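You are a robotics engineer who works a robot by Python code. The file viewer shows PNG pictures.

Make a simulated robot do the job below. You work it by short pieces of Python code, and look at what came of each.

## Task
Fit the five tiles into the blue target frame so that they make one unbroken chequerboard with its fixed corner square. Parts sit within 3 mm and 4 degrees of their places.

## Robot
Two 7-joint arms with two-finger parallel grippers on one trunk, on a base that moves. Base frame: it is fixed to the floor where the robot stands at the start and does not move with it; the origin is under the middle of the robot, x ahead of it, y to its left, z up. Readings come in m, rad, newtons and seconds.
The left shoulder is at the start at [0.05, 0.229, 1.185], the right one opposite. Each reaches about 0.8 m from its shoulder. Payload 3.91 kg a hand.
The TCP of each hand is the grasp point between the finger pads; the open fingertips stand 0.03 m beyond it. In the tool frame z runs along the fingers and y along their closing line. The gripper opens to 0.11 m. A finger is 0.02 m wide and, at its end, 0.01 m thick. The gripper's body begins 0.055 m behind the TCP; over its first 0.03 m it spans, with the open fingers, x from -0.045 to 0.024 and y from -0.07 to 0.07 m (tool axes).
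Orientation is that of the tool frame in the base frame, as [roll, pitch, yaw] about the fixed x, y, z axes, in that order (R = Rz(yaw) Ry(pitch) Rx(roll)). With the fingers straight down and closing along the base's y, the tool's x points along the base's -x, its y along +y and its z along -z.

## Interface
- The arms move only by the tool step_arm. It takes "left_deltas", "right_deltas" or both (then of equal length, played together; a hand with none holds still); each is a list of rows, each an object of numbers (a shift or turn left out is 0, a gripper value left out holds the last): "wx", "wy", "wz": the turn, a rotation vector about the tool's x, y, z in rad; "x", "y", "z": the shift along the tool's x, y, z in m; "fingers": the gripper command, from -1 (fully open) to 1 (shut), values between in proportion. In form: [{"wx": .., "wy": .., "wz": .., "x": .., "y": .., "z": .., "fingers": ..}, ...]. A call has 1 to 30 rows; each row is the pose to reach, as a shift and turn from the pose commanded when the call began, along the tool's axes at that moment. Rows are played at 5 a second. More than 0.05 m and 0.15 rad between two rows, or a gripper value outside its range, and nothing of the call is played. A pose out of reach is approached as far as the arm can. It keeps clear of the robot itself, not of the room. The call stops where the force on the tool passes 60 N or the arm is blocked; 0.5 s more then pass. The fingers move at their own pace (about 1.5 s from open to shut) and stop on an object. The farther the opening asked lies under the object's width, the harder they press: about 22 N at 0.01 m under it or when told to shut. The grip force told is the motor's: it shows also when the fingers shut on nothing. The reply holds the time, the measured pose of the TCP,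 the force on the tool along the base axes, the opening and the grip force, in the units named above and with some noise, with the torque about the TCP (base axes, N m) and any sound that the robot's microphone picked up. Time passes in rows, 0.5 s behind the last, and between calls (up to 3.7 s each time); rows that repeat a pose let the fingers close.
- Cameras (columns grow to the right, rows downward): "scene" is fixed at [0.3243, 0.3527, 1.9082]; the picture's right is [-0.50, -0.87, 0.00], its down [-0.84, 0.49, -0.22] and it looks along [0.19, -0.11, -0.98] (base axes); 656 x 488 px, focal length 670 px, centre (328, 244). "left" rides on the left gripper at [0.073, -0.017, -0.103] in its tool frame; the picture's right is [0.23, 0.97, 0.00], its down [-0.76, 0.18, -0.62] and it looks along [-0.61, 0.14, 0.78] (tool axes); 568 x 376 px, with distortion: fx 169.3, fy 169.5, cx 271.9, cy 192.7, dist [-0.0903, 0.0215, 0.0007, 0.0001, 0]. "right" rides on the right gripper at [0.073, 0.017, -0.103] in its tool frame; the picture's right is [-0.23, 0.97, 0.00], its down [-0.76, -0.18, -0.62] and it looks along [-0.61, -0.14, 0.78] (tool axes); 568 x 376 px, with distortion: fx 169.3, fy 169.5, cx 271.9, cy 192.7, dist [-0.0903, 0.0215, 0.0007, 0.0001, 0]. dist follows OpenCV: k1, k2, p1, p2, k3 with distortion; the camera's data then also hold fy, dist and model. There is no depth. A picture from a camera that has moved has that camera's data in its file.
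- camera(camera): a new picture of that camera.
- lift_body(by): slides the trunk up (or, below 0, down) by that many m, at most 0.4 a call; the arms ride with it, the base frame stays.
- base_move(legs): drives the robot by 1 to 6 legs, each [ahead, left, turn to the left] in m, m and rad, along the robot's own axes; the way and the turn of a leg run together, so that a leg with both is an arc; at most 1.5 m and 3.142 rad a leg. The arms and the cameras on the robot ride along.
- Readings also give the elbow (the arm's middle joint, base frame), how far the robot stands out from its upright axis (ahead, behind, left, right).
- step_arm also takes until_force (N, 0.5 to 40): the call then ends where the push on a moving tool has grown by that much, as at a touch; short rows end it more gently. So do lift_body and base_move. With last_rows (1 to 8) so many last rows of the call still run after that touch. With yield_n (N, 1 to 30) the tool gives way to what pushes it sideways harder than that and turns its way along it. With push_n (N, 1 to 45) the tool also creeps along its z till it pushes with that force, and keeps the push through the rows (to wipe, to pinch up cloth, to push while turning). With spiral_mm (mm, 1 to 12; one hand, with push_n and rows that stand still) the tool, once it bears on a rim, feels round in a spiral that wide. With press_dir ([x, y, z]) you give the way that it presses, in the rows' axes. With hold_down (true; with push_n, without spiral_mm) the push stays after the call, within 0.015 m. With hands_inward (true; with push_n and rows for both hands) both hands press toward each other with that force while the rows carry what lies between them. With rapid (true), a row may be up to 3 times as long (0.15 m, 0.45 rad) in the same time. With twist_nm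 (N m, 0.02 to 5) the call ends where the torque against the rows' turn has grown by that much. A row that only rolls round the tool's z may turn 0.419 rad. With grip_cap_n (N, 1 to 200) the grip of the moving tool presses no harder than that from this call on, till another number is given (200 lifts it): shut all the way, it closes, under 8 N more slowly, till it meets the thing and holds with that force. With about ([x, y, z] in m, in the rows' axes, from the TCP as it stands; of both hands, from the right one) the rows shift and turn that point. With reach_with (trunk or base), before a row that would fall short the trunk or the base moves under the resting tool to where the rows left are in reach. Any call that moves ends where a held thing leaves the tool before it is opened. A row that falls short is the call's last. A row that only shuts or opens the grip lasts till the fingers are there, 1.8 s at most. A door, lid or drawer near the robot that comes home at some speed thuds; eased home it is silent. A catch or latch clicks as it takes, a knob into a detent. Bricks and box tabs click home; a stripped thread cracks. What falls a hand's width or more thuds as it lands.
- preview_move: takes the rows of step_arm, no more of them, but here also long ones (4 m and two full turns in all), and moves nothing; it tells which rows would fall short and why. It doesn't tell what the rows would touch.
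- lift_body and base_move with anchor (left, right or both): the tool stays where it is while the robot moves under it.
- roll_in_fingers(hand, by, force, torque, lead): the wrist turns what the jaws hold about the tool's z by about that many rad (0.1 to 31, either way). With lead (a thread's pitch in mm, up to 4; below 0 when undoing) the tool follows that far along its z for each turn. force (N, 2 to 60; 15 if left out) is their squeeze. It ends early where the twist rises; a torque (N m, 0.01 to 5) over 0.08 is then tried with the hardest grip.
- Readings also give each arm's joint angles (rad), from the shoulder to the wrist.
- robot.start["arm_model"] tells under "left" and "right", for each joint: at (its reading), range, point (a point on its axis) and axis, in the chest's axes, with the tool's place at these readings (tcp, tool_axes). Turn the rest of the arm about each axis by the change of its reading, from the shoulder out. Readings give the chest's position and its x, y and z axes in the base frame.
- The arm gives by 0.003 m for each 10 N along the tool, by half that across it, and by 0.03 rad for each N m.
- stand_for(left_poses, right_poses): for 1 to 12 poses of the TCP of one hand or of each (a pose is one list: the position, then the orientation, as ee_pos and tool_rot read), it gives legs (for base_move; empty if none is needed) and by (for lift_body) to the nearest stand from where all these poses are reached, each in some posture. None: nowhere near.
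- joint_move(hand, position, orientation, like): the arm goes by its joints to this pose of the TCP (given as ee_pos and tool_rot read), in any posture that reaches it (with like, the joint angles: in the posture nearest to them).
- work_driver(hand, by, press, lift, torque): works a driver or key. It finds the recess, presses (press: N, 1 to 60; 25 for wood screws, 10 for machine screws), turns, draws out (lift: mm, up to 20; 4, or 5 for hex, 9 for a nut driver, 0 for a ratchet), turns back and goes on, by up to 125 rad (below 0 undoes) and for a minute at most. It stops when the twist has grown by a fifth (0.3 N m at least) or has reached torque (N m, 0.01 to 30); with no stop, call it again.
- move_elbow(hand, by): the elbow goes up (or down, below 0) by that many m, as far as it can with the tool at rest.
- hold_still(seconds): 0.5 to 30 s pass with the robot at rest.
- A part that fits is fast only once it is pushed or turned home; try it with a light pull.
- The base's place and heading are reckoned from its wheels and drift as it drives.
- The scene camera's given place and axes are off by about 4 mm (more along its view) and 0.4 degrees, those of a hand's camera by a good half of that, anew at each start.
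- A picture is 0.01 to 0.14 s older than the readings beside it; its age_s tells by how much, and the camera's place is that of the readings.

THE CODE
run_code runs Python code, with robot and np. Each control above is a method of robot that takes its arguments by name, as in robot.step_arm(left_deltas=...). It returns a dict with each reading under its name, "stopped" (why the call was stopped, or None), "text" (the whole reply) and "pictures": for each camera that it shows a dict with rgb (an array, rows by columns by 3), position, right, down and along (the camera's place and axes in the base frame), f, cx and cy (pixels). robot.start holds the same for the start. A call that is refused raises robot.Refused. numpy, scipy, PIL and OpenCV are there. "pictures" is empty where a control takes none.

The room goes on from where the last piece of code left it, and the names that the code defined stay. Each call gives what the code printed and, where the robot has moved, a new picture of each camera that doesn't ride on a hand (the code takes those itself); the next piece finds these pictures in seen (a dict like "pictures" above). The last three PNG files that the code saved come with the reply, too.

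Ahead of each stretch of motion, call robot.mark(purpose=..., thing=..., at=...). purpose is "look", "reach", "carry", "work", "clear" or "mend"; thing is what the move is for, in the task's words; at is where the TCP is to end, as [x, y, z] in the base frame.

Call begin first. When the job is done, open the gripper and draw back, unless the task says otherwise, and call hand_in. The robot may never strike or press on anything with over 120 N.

Request:
begin()

```text
The code runs in /workdir/runs/start0.
clock: 0.0
left_ee_pos: [0.3104, 0.3655, 1.1141]
left_tool_rot: [3.141, -0.001, 3.141]
left_contact_force: [0.3, 0.1, -0.6]
left_ft_torque: [0.01, 0.02, -0.02]
left_finger_gap: 0.11
left_finger_force: 0.1
left_joint angles: [0.147, 1.916, 0.103, 2.182, 1.995, -1.576, 0.604]
left_elbow: [0.0545, 0.5188, 1.294]
right_ee_pos: [0.5, -0.345, 1.0961]
right_tool_rot: [3.141, 0.0, 3.14]
right_contact_force: [0.3, -0.5, 0.0]
right_ft_torque: [0.02, 0.03, 0.0]
right_finger_gap: 0.1101
right_finger_force: 0.0
right_joint angles: [1.794, 0.977, -1.574, 1.491, -1.459, 1.761, -2.615]
right_elbow: [0.2365, -0.4758, 1.2266]
trunk travel left (down, up): [-0.405, 0.098]
robot x, y, heading: [-0.0014, 0.002, -0.001]
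stands out: [0.546, 0.295, 0.592, 0.535]
chest position: [-0.0004, 0.0007, 1.1848]
chest axes: [[1.0, 0.0, 0.0], [0.0, 1.0, 0.0], [0.0, 0.0, 1.0]]
at 0 s; pictures: scene
```

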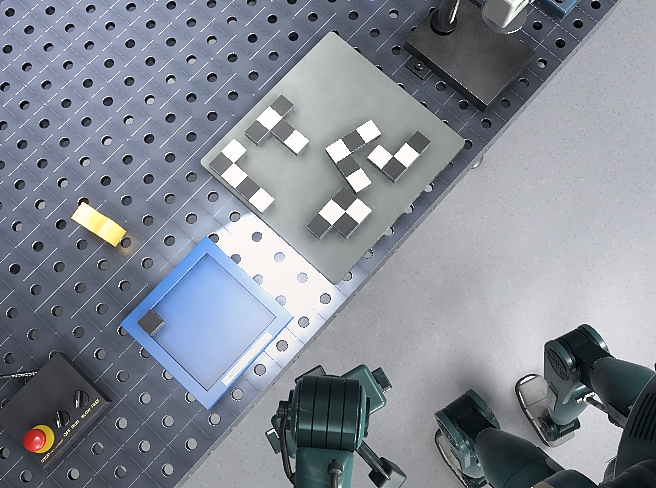

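```python
from PIL import Image
import cv2
s=robot.start
print(s.keys())
p=s['pictures']['scene']
print({k:v for k,v in p.items() if k!='rgb'})
im=Image.fromarray(p['rgb'])
im.crop((190,70,450,260)).resize((1300,950),Image.BICUBIC).save('a.png')
im.crop((110,225,310,420)).resize((1000,975),Image.BICUBIC).save('b.png')
l=robot.camera(camera='left'); r=robot.camera(camera='right')
print(l['text'])
pl=l['pictures']['left'];pr=r['pictures']['right']
print({k:v for k,v in pl.items() if k!='rgb'})
Image.fromarray(np.vstack([pl['rgb'],pr['rgb']])).resize((1136,1504),Image.BICUBIC).save('c.png')
print(s['arm_model'])
```

```text
dict_keys(['stopped', 'text', 'clock', 'left_ee_pos', 'left_tool_rot', 'left_contact_force', 'left_ft_torque', 'left_finger_gap', 'left_finger_force', 'left_joint angles', 'left_elbow', 'right_ee_pos', 'right_tool_rot', 'right_contact_force', 'right_ft_torque', 'right_finger_gap', 'right_finger_force', 'right_joint angles', 'right_elbow', 'trunk travel left (down, up)', 'robot x, y, heading', 'stands out', 'chest position', 'chest axes', 'pictures', 'arm_model'])
{'position': array([0.3243, 0.3527, 1.9082]), 'right': array([-0.5004, -0.8658,  0.    ]), 'down': array([-0.8447,  0.4882, -0.2193]), 'along': array([ 0.1898, -0.1097, -0.9757]), 'f': 670.4, 'cx': 328.0, 'cy': 244.0, 'age_s': 0.066}
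taken
{'position': array([0.2374, 0.3482, 1.2175]), 'right': array([-2.279e-01,  9.737e-01, -4.000e-04]), 'down': array([0.7612, 0.1785, 0.6235]), 'along': array([ 0.6071,  0.1418, -0.7819]), 'f': 169.3, 'cx': 271.9, 'cy': 192.7, 'fy': 169.5, 'dist': array([-0.0903,  0.0215,  0.0007,  0.0001,  0.    ]), 'model': 'radial', 'age_s': 0.062}
{'left': {'at': [0.14573, 1.9155, 0.10332, 2.18149, 1.99543, -1.57621, 0.60458], 'range': [[-1.15192, 2.96706], [-0.40143, 2.56563], [-2.56563, 2.56563], [0.03491, 2.51327], [-2.86234, 2.86234], [-2.00713, 2.00713], [-3.00197, 3.00197]], 'point': [[0.05, 0.1646, 0.0], [0.05, 0.229, 0.0], [0.0454, 0.3165, 0.0311], [0.0542, 0.5201, 0.1085], [0.1435, 0.4805, 0.1172], [0.3114, 0.3646, 0.1183], [0.3113, 0.3646, 0.0633]], 'axis': [[0.0, -1.0, 0.0], [0.9894, 0.0, 0.1453], [0.0491, -0.9412, -0.3344], [0.2381, 0.3362, -0.9112], [-0.8228, 0.5683, -0.0053], [-0.5683, -0.8228, 0.0001], [0.0, 0.0, 1.0]], 'slides': [False, False, False, False, False, False, False], 'tcp': [0.3113, 0.3646, -0.0717], 'tool_axes': [[-1.0, -0.0002, 0.0], [-0.0002, 1.0, 0.0], [0.0, 0.0, -1.0]]}, 'right': {'at': [1.79367, 0.97651, -1.57411, 1.49138, -1.45962, 1.76069, -2.6152], 'range': [[-1.15192, 2.96706], [-0.40143, 2.56563], [-2.56563, 2.56563], [0.03491, 2.51327], [-2.86234, 2.86234], [-2.00713, 2.00713], [-3.00197, 3.00197]], 'point': [[0.05, -0.1646, 0.0], [0.05, -0.229, 0.0], [0.1008, -0.3061, 0.0115], [0.2354, -0.4747, 0.042], [0.3266, -0.4448, 0.0623], [0.4999, -0.3444, 0.1009], [0.4999, -0.3443, 0.0459]], 'axis': [[0.0, -1.0, 0.0], [0.2211, 0.0, -0.9752], [0.546, -0.8286, 0.1238], [-0.2185, 0.0018, 0.9758], [0.8496, 0.4924, 0.1893], [-0.5014, 0.8652, -0.0001], [0.0006, 0.0002, -1.0]], 'slides': [False, False, False, False, False, False, False], 'tcp': [0.5, -0.3443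, -0.0891], 'tool_axes': [[-1.0, 0.0012, -0.0006], [0.0012, 1.0, 0.0002], [0.0006, 0.0002, -1.0]]}}
at 0 s; pictures: a.png, b.png, c.png
```

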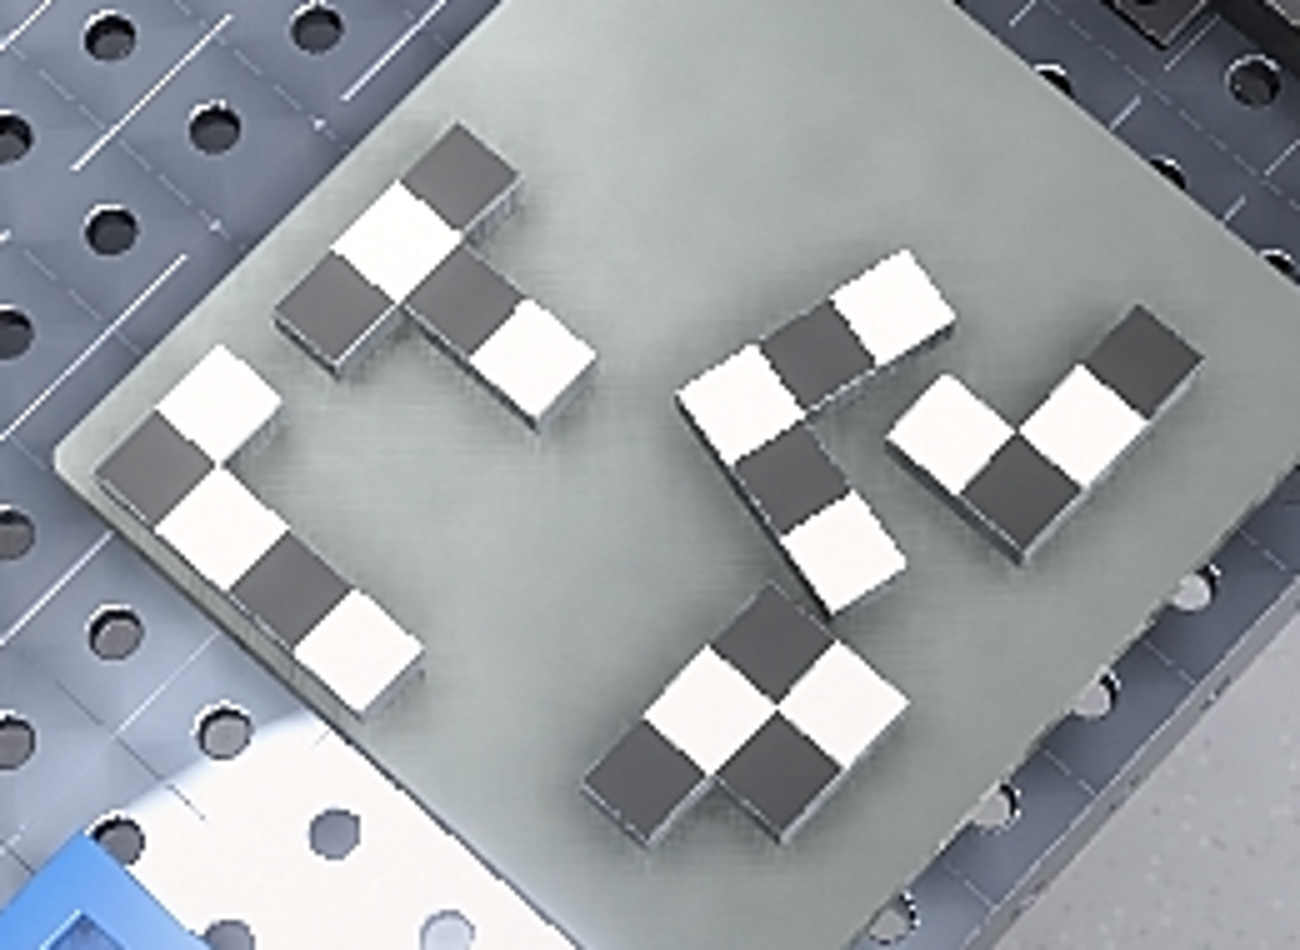

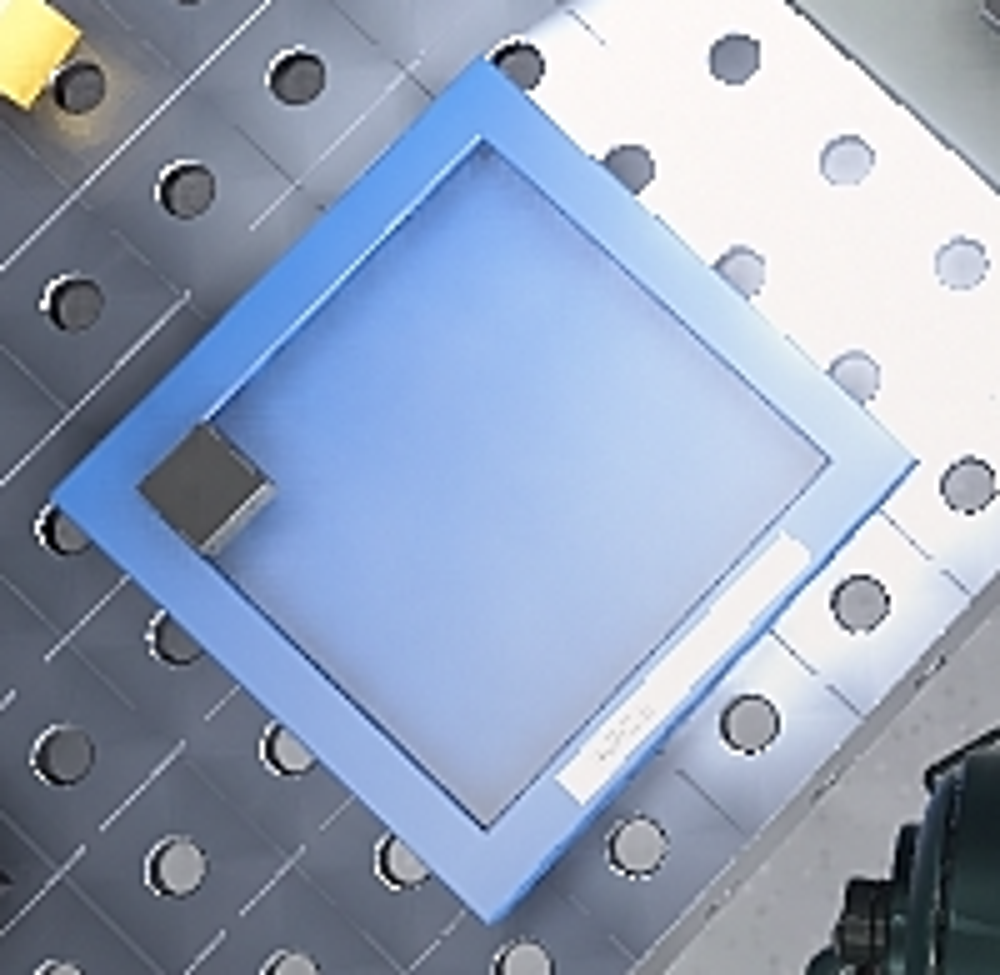

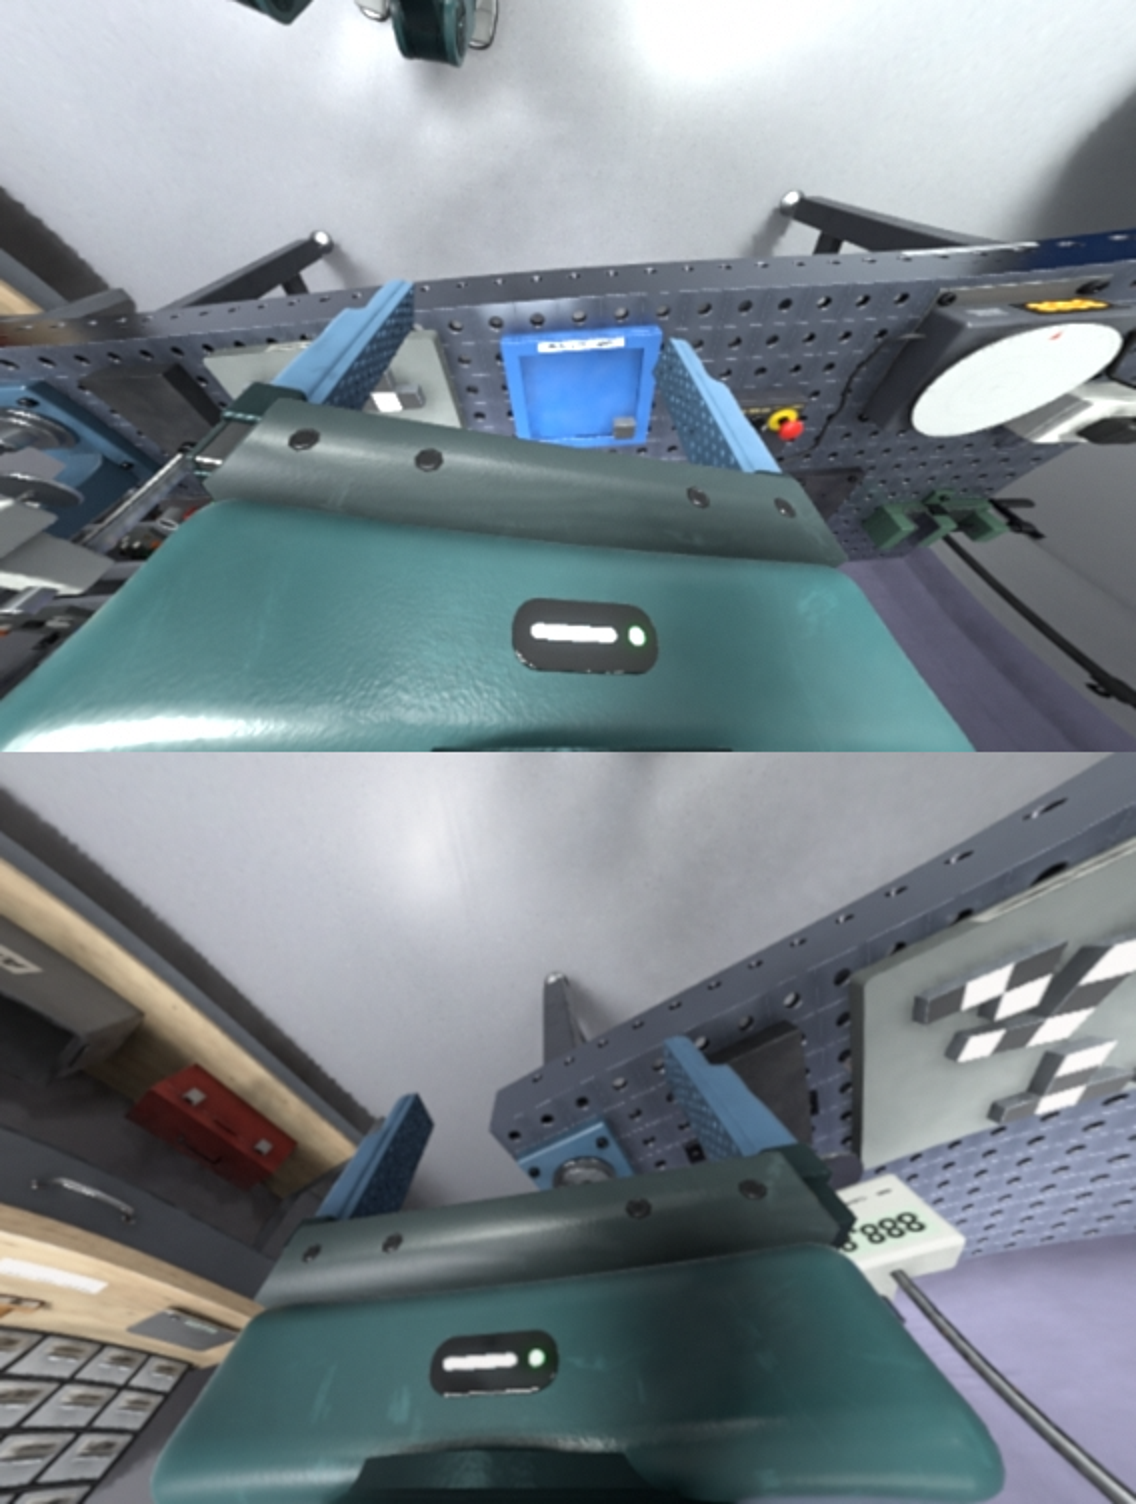

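```python
def avgpic(cam,n=6):
    ps=[robot.camera(camera=cam)['pictures'][cam] for _ in range(n)]
    q=dict(ps[0]); q['rgb']=np.mean([x['rgb'].astype(float) for x in ps],0)
    for k in ['position','right','down','along']:
        q[k]=np.mean([x[k] for x in ps],0)
    return q
def Kd(p):
    K=np.array([[p['f'],0,p['cx']],[0,p.get('fy',p['f']),p['cy']],[0,0,1.]])
    return K,np.array(p.get('dist',np.zeros(5)),float)
def camR(p):
    R=np.stack([p['right'],p['down'],p['along']],1)
    u,_,vt=np.linalg.svd(R); return u@vt
def rays(p,uv):
    K,d=Kd(p); uv=np.asarray(uv,float).reshape(-1,1,2)
    n=cv2.undistortPointsIter(uv,K,d,None,None,(cv2.TERM_CRITERIA_COUNT|cv2.TERM_CRITERIA_EPS,100,1e-9)).reshape(-1,2)
    v=np.c_[n,np.ones(len(n))]@camR(p).T
    return v/np.linalg.norm(v,axis=1,keepdims=True)
def onz(p,uv,z):
    v=rays(p,uv); o=p['position']; return o+v*((z-o[2])/v[:,2])[:,None]
def proj(p,X):
    K,d=Kd(p); c=(np.asarray(X,float).reshape(-1,3)-p['position'])@camR(p)
    x=c[:,0]/c[:,2];y=c[:,1]/c[:,2];r2=x*x+y*y
    f=1+d[0]*r2+d[1]*r2**2+d[4]*r2**3
    xd=x*f+2*d[2]*x*y+d[3]*(r2+2*x*x); yd=y*f+d[2]*(r2+2*y*y)+2*d[3]*x*y
    return np.c_[K[0,0]*xd+K[0,2],K[1,1]*yd+K[1,2]]
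def tri(obs):
    A=np.zeros((3,3));b=np.zeros(3)
    for p,uv in obs:
        v=rays(p,uv)[0];M=np.eye(3)-np.outer(v,v);A+=M;b+=M@p['position']
    X=np.linalg.solve(A,b)
    return X,[np.round(proj(p,X)[0]-uv,1) for p,uv in obs]
def crop(p,box,k,name,gamma=1):
    a=np.clip(255*(np.clip(p['rgb'],0,255)/255.)**gamma,0,255).astype(np.uint8)
    im=Image.fromarray(a).crop(box).resize(((box[2]-box[0])*k,(box[3]-box[1])*k),Image.BICUBIC)
    if name: im.save(name)
    return im
S0=avgpic('scene');L0=avgpic('left');R0=avgpic('right')
crop(L0,(170,145,350,235),8,'a.png')
crop(R0,(410,30,568,220),7,'b.png')
crop(S0,(0,0,656,488),2,'c.png')
print(robot.camera(camera='scene').keys())
```

```text
dict_keys(['stopped', 'text', 'taken', 'pictures'])
at 0 s; pictures: a.png, b.png, c.png
```

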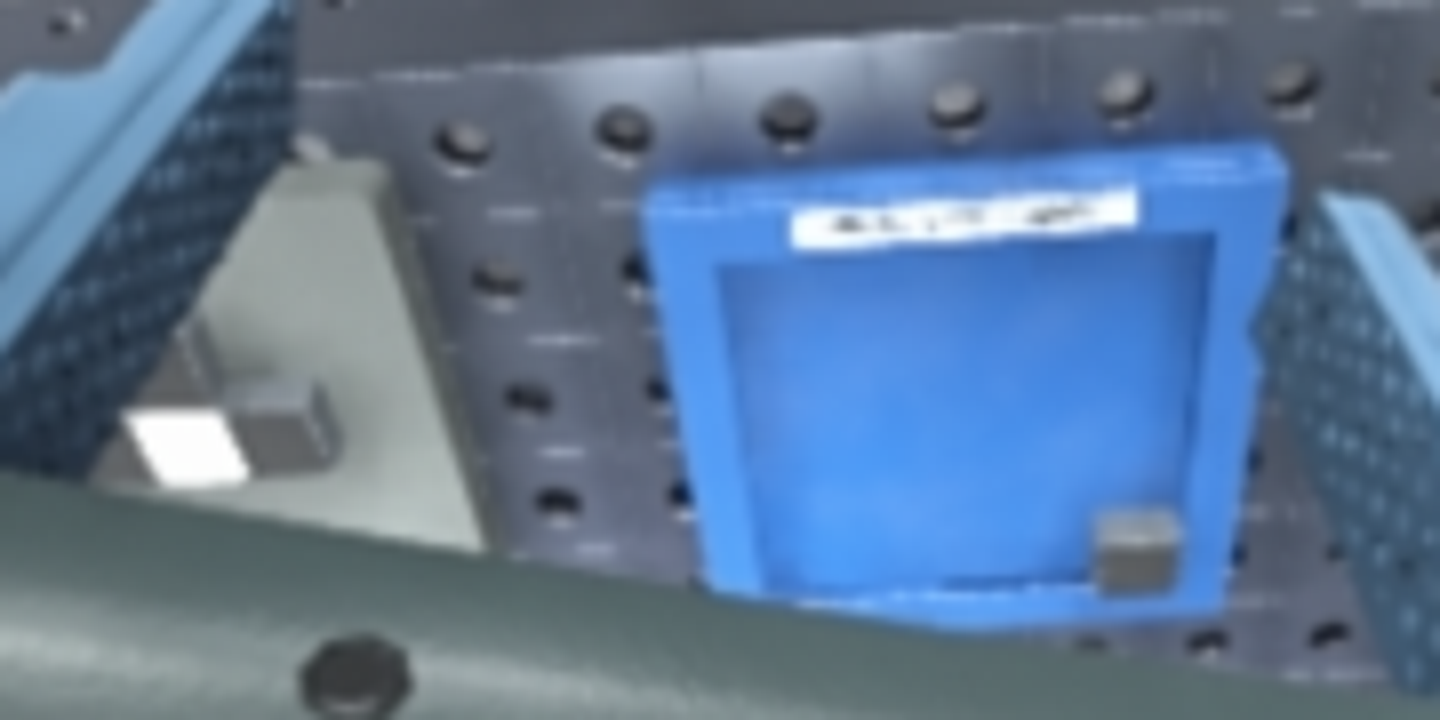

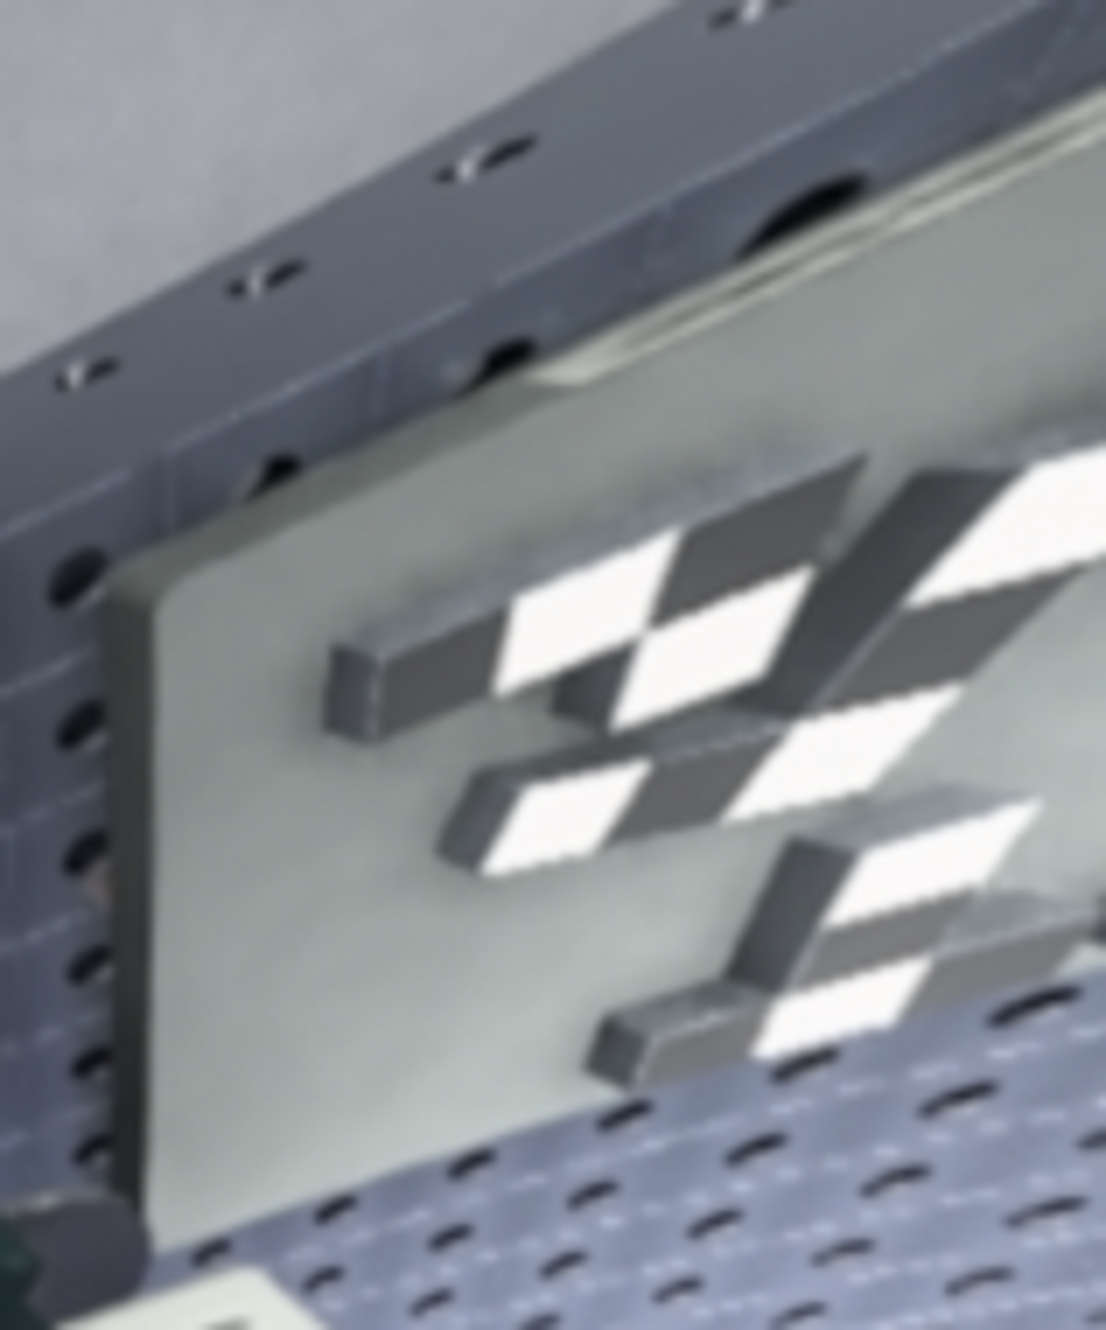

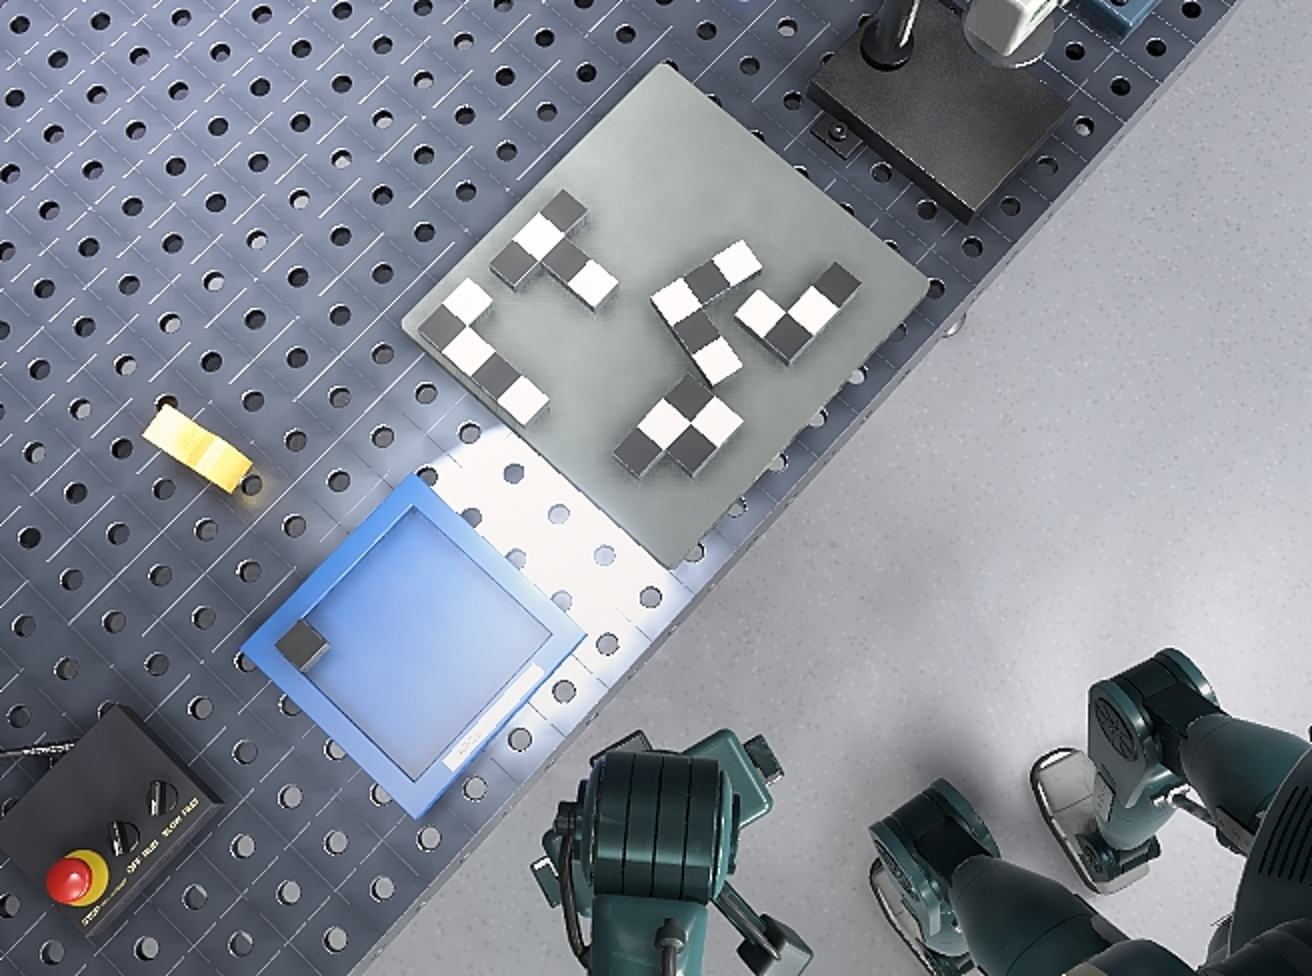

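```python
sa=lambda x,y:np.array([190+x/5,70+y/5]); sb=lambda x,y:np.array([110+x/5,225+y/5])
la=lambda x,y:np.array([170+x/8-.5,145+y/8-.5]); ra=lambda x,y:np.array([410+x/7-.5,30+y/7-.5])
print('frame')
for n,a,b in [('in near right',sb(830,460),la(718,265)),('in near left',sb(487,831),la(1216,233)),('in far right',sb(482,138),la(765,603)),('out near right',sb(917,460),la(645,212)),('out near left',sb(492,922),la(1287,170)),('out far left',sb(52,497),la(1225,608)),
  ('sq far left',sb(138,488),la(1176,592)),('sq far right',sb(203,423),la(1098,596)),('sq near right',sb(268,483),la(1098,545)),('sq near left',sb(203,550),la(1181,540)),
  ('P',sa(711,771),la(218,410)),('P',sa(644,714),la(250,482)),('P',sa(711,645),la(165,488)),('P',sa(778,707),la(124,411))]:
    X,e=tri([(S0,a),(L0,b)]);print(n,X.round(4),e)
for n,a,b in [('l4',sa(1017,432),ra(645,632)),('l4',sa(1082,486),ra(682,526)),('l4',sa(1148,420),ra(510,603)),('l4',sa(1082,364),ra(497,697)),('l4',sa(946,373),ra(612,730)),('l4',sa(958,494),ra(812,566)),
   ('V',sa(908,249),ra(480,876)),('V',sa(753,344),ra(722,823)),('T',sa(398,181),ra(752,1060)),('T',sa(535,420),ra(1042,798))]:
    X,e=tri([(S0,a),(R0,b)]);print(n,X.round(4),e)
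```

```text
frame
in near right [0.4652 0.3668 0.8751] [array([-1.7,  1.2]), array([-1.3, -0.1])]
in near left [0.4178 0.5083 0.8804] [array([-0.6,  1.3]), array([-0.9,  0.3])]
in far right [0.6087 0.4117 0.8752] [array([-1.3,  1. ]), array([-0.8, -0. ])]
out near right [0.4523 0.343  0.8738] [array([-1.4,  0.8]), array([-1.1, -0.2])]
out near left [0.3932 0.5193 0.8811] [array([-0.6,  1.6]), array([-1. ,  0.4])]
out far left [0.5731 0.5793 0.8763] [array([-1.3,  2.1]), array([-1.2,  0.2])]
sq far left [0.561  0.5532 0.8842] [array([-1.1,  1.7]), array([-1.1,  0.2])]
sq far right [0.5693 0.5268 0.8837] [array([-1. ,  1.4]), array([-0.9,  0.1])]
sq near right [0.5428 0.5171 0.8855] [array([-0.8,  1.1]), array([-0.7,  0.1])]
sq near left [0.534  0.5438 0.886 ] [array([-1. ,  1.5]), array([-1. ,  0.2])]
P [0.5484 0.2186 0.8858] [array([-1.7,  0.3]), array([-1. , -0.4])]
P [0.5741 0.2288 0.8901] [array([-2.1,  0.5]), array([-1.2, -0.4])]
P [0.5833 0.1996 0.8904] [array([-2.4,  0.5]), array([-1.4, -0.5])]
P [0.5555 0.189  0.8866] [array([-1.1,  0.1]), array([-0.7, -0.3])]
l4 [0.5944 0.075  0.8883] [array([0.1, 0.4]), array([-0.2,  0.4])]
l4 [0.5679 0.0665 0.8881] [array([0.3, 0.7]), array([-0.4,  0.8])]
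l4 [0.5772 0.0364 0.8885] [array([0. , 0.1]), array([-0. ,  0.1])]
l4 [0.6035 0.0453 0.8901] [array([0.1, 0.2]), array([-0.1,  0.2])]
l4 [0.6229 0.0845 0.8882] [array([0.1, 0.5]), array([-0.2,  0.4])]
l4 [0.5861 0.1021 0.888 ] [array([0.1, 0.3]), array([-0.2,  0.4])]
V [0.6655 0.0734 0.8886] [array([0.1, 0.5]), array([-0.2,  0.4])]
V [0.6627 0.1333 0.8879] [array([0.1, 0.5]), array([-0.2,  0.5])]
T [0.7685 0.2058 0.8875] [array([0.2, 1.3]), array([-0.5,  0.9])]
T [0.6759 0.2069 0.8862] [array([0.2, 0.6]), array([-0.4,  0.5])]
at 0 s; pictures: none, as the robot has not moved
```

```python
def ortho(p,z,xr,yr,res=0.0005,off=0.0):
    xs=np.arange(xr[1],xr[0],-res); ys=np.arange(yr[1],yr[0],-res)
    X,Y=np.meshgrid(xs,ys,indexing='ij')
    uv=proj(p,np.c_[X.ravel(),Y.ravel(),np.full(X.size,z)]).reshape(*X.shape,2).astype(np.float32)-off
    return cv2.remap(p['rgb'].astype(np.float32),uv[...,0],uv[...,1],cv2.INTER_CUBIC).clip(0,255).astype(np.uint8)
def grid(im,xr,yr,res=0.0005,st=0.05):
    im=im.copy()
    for x in np.arange(np.ceil(xr[0]/st)*st,xr[1],st):
        r=int(round((xr[1]-x)/res)); cv2.line(im,(0,r),(12,r),(255,0,0),1); cv2.putText(im,'%.2f'%x,(14,r+4),0,0.4,(255,0,0),1)
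    for y in np.arange(np.ceil(yr[0]/st)*st,yr[1],st):
        c=int(round((yr[1]-y)/res)); cv2.line(im,(c,0),(c,12),(255,0,0),1); cv2.putText(im,'%.2f'%y,(c-14,24),0,0.4,(255,0,0),1)
    return im
xr=(0.33,0.85);yr=(-0.15,0.62)
Image.fromarray(grid(ortho(S0,0.888,xr,yr,off=.5),xr,yr)).save('a.png')
```

```text
at 0 s; pictures: a.png
```

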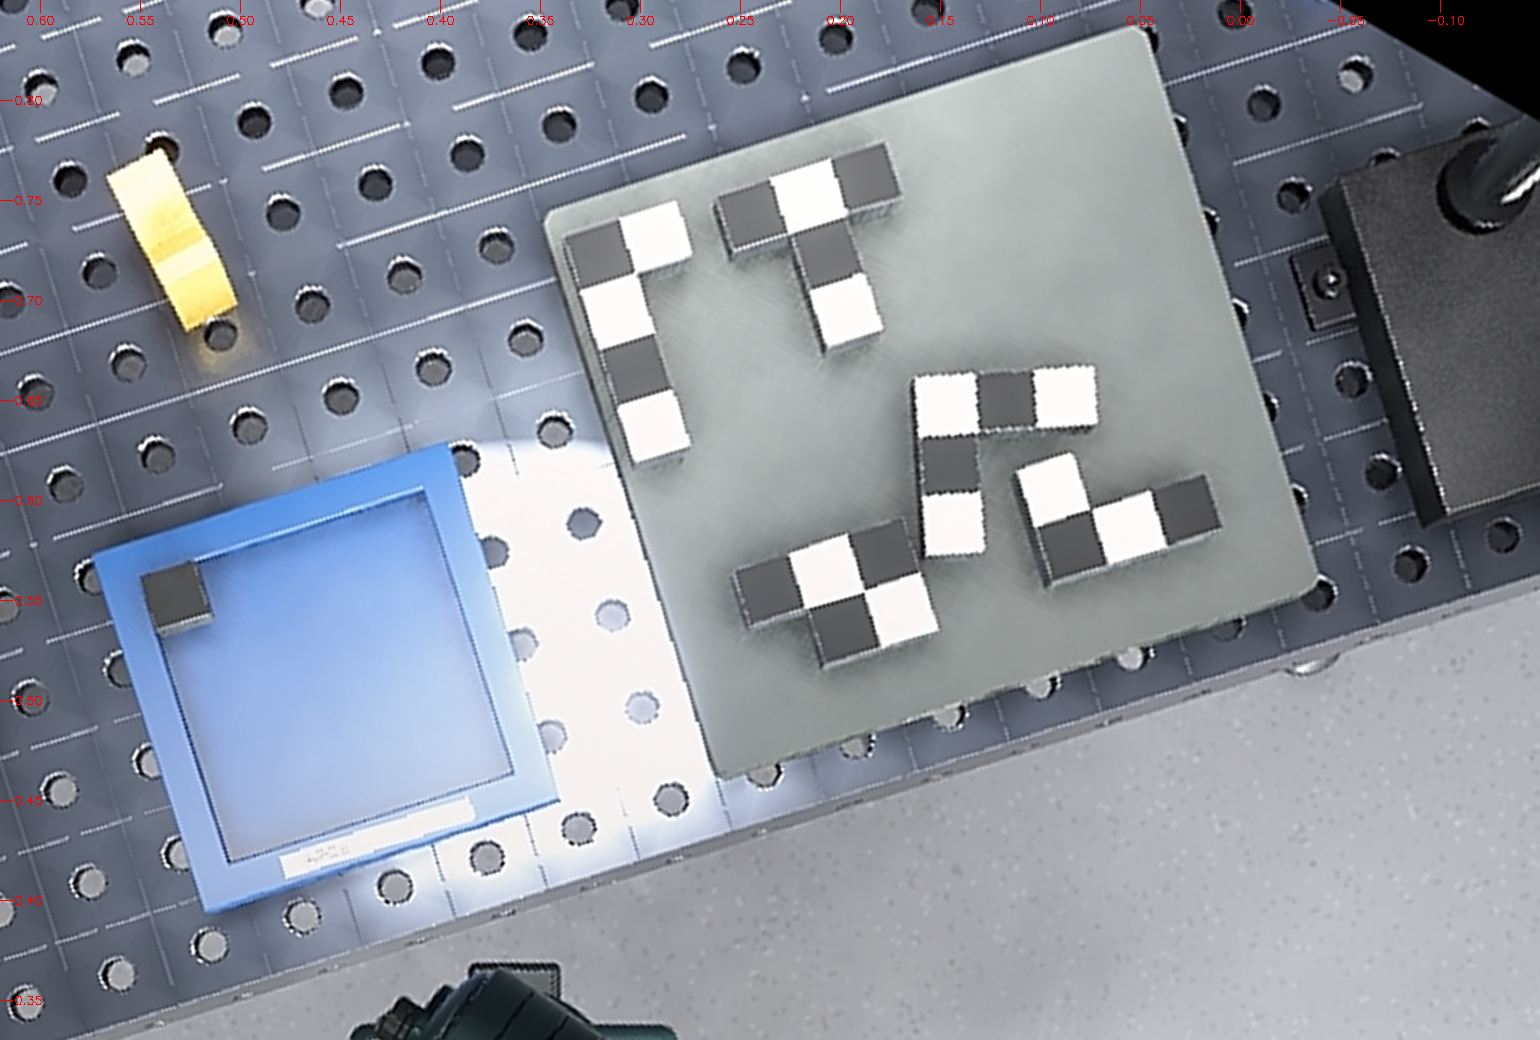

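```python
T={'L':{(0,0):0,(0,1):1,(1,0):1,(2,0):0,(3,0):1},'T':{(0,0):0,(0,1):1,(0,2):0,(1,1):0,(2,1):1},'V':{(0,0):1,(0,1):0,(0,2):1,(1,0):0,(2,0):1},
   'J':{(0,0):1,(1,0):0,(1,1):1,(1,2):0},'P':{(0,0):0,(0,1):1,(0,2):0,(1,1):0,(1,2):1}}
def rotc(c,k):
    r,cc=c
    for _ in range(k%4): r,cc=-cc,r   # ccw from above
    return r,cc
pls={}
for n,t in T.items():
    pls[n]=[]
    for k in range(4):
        for r in range(5):
            for c in range(5):
                cells={(rotc(q,k)[0]+r,rotc(q,k)[1]+c):v for q,v in t.items()}
                if all(0<=a<5 and 0<=b<5 and (a,b)!=(0,0) and (a+b)%2==v for (a,b),v in cells.items()): pls[n].append((k,r,c,frozenset(cells)))
sols=[]
def rec(ns,used,cur):
    if not ns: sols.append(dict(cur));return
    for q in pls[ns[0]]:
        if not q[3]&used: rec(ns[1:],used|q[3],cur+[(ns[0],q)])
rec(list(T),frozenset(),[])
for so in sols:
    g=[['#']*5 for _ in range(5)]
    for n,q in so.items():
        for a,b in q[3]: g[a][b]=n
    print('\n'.join(' '.join(r) for r in g),{n:q[:3] for n,q in so.items()},'\n')
```

```text
# L L L L
V V V P L
V T P P J
V T P P J
T T T J J {'L': (3, 0, 4), 'T': (2, 4, 2), 'V': (0, 1, 0), 'J': (1, 4, 3), 'P': (3, 1, 3)}
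at 0 s; pictures: none, as the robot has not moved
```

```python
crop(R0,(0,0,568,376),3,'a.png',0.8)
im=np.array(crop(L0,(100,120,430,290),5,None))
from scipy.spatial.transform import Rotation as Rot
def Rof(rpy): return Rot.from_euler('xyz',rpy).as_matrix()
Rt=Rof(s['left_tool_rot']);pt=np.array(s['left_ee_pos'])
for sy in(-1,1):
    for x in(-.01,.01):
        for y in (.055,.065):
            for z in (0.03,0.0):
                u=proj(L0,pt+Rt@np.array([x,sy*y,z]))[0]
                cv2.circle(im,(int((u[0]+.5-100)*5),int((u[1]+.5-120)*5)),3,(255,0,0) if z>0 else (255,255,0),-1)
Image.fromarray(im).save('b.png')
crop(S0,(380,0,656,140),5,'c.png',0.8)
print(onz(R0,[[20,80],[100,140],[170,190]],0.0))
print(s['left_ee_pos'],s['left_tool_rot'])
```

```text
[[ 0.1275788  -1.86611143  0.        ]
 [ 0.54292485 -1.72702598  0.        ]
 [ 1.11229602 -1.45375059  0.        ]]
[0.3104, 0.3655, 1.1141] [3.141, -0.001, 3.141]
at 0 s; pictures: a.png, b.png, c.png
```

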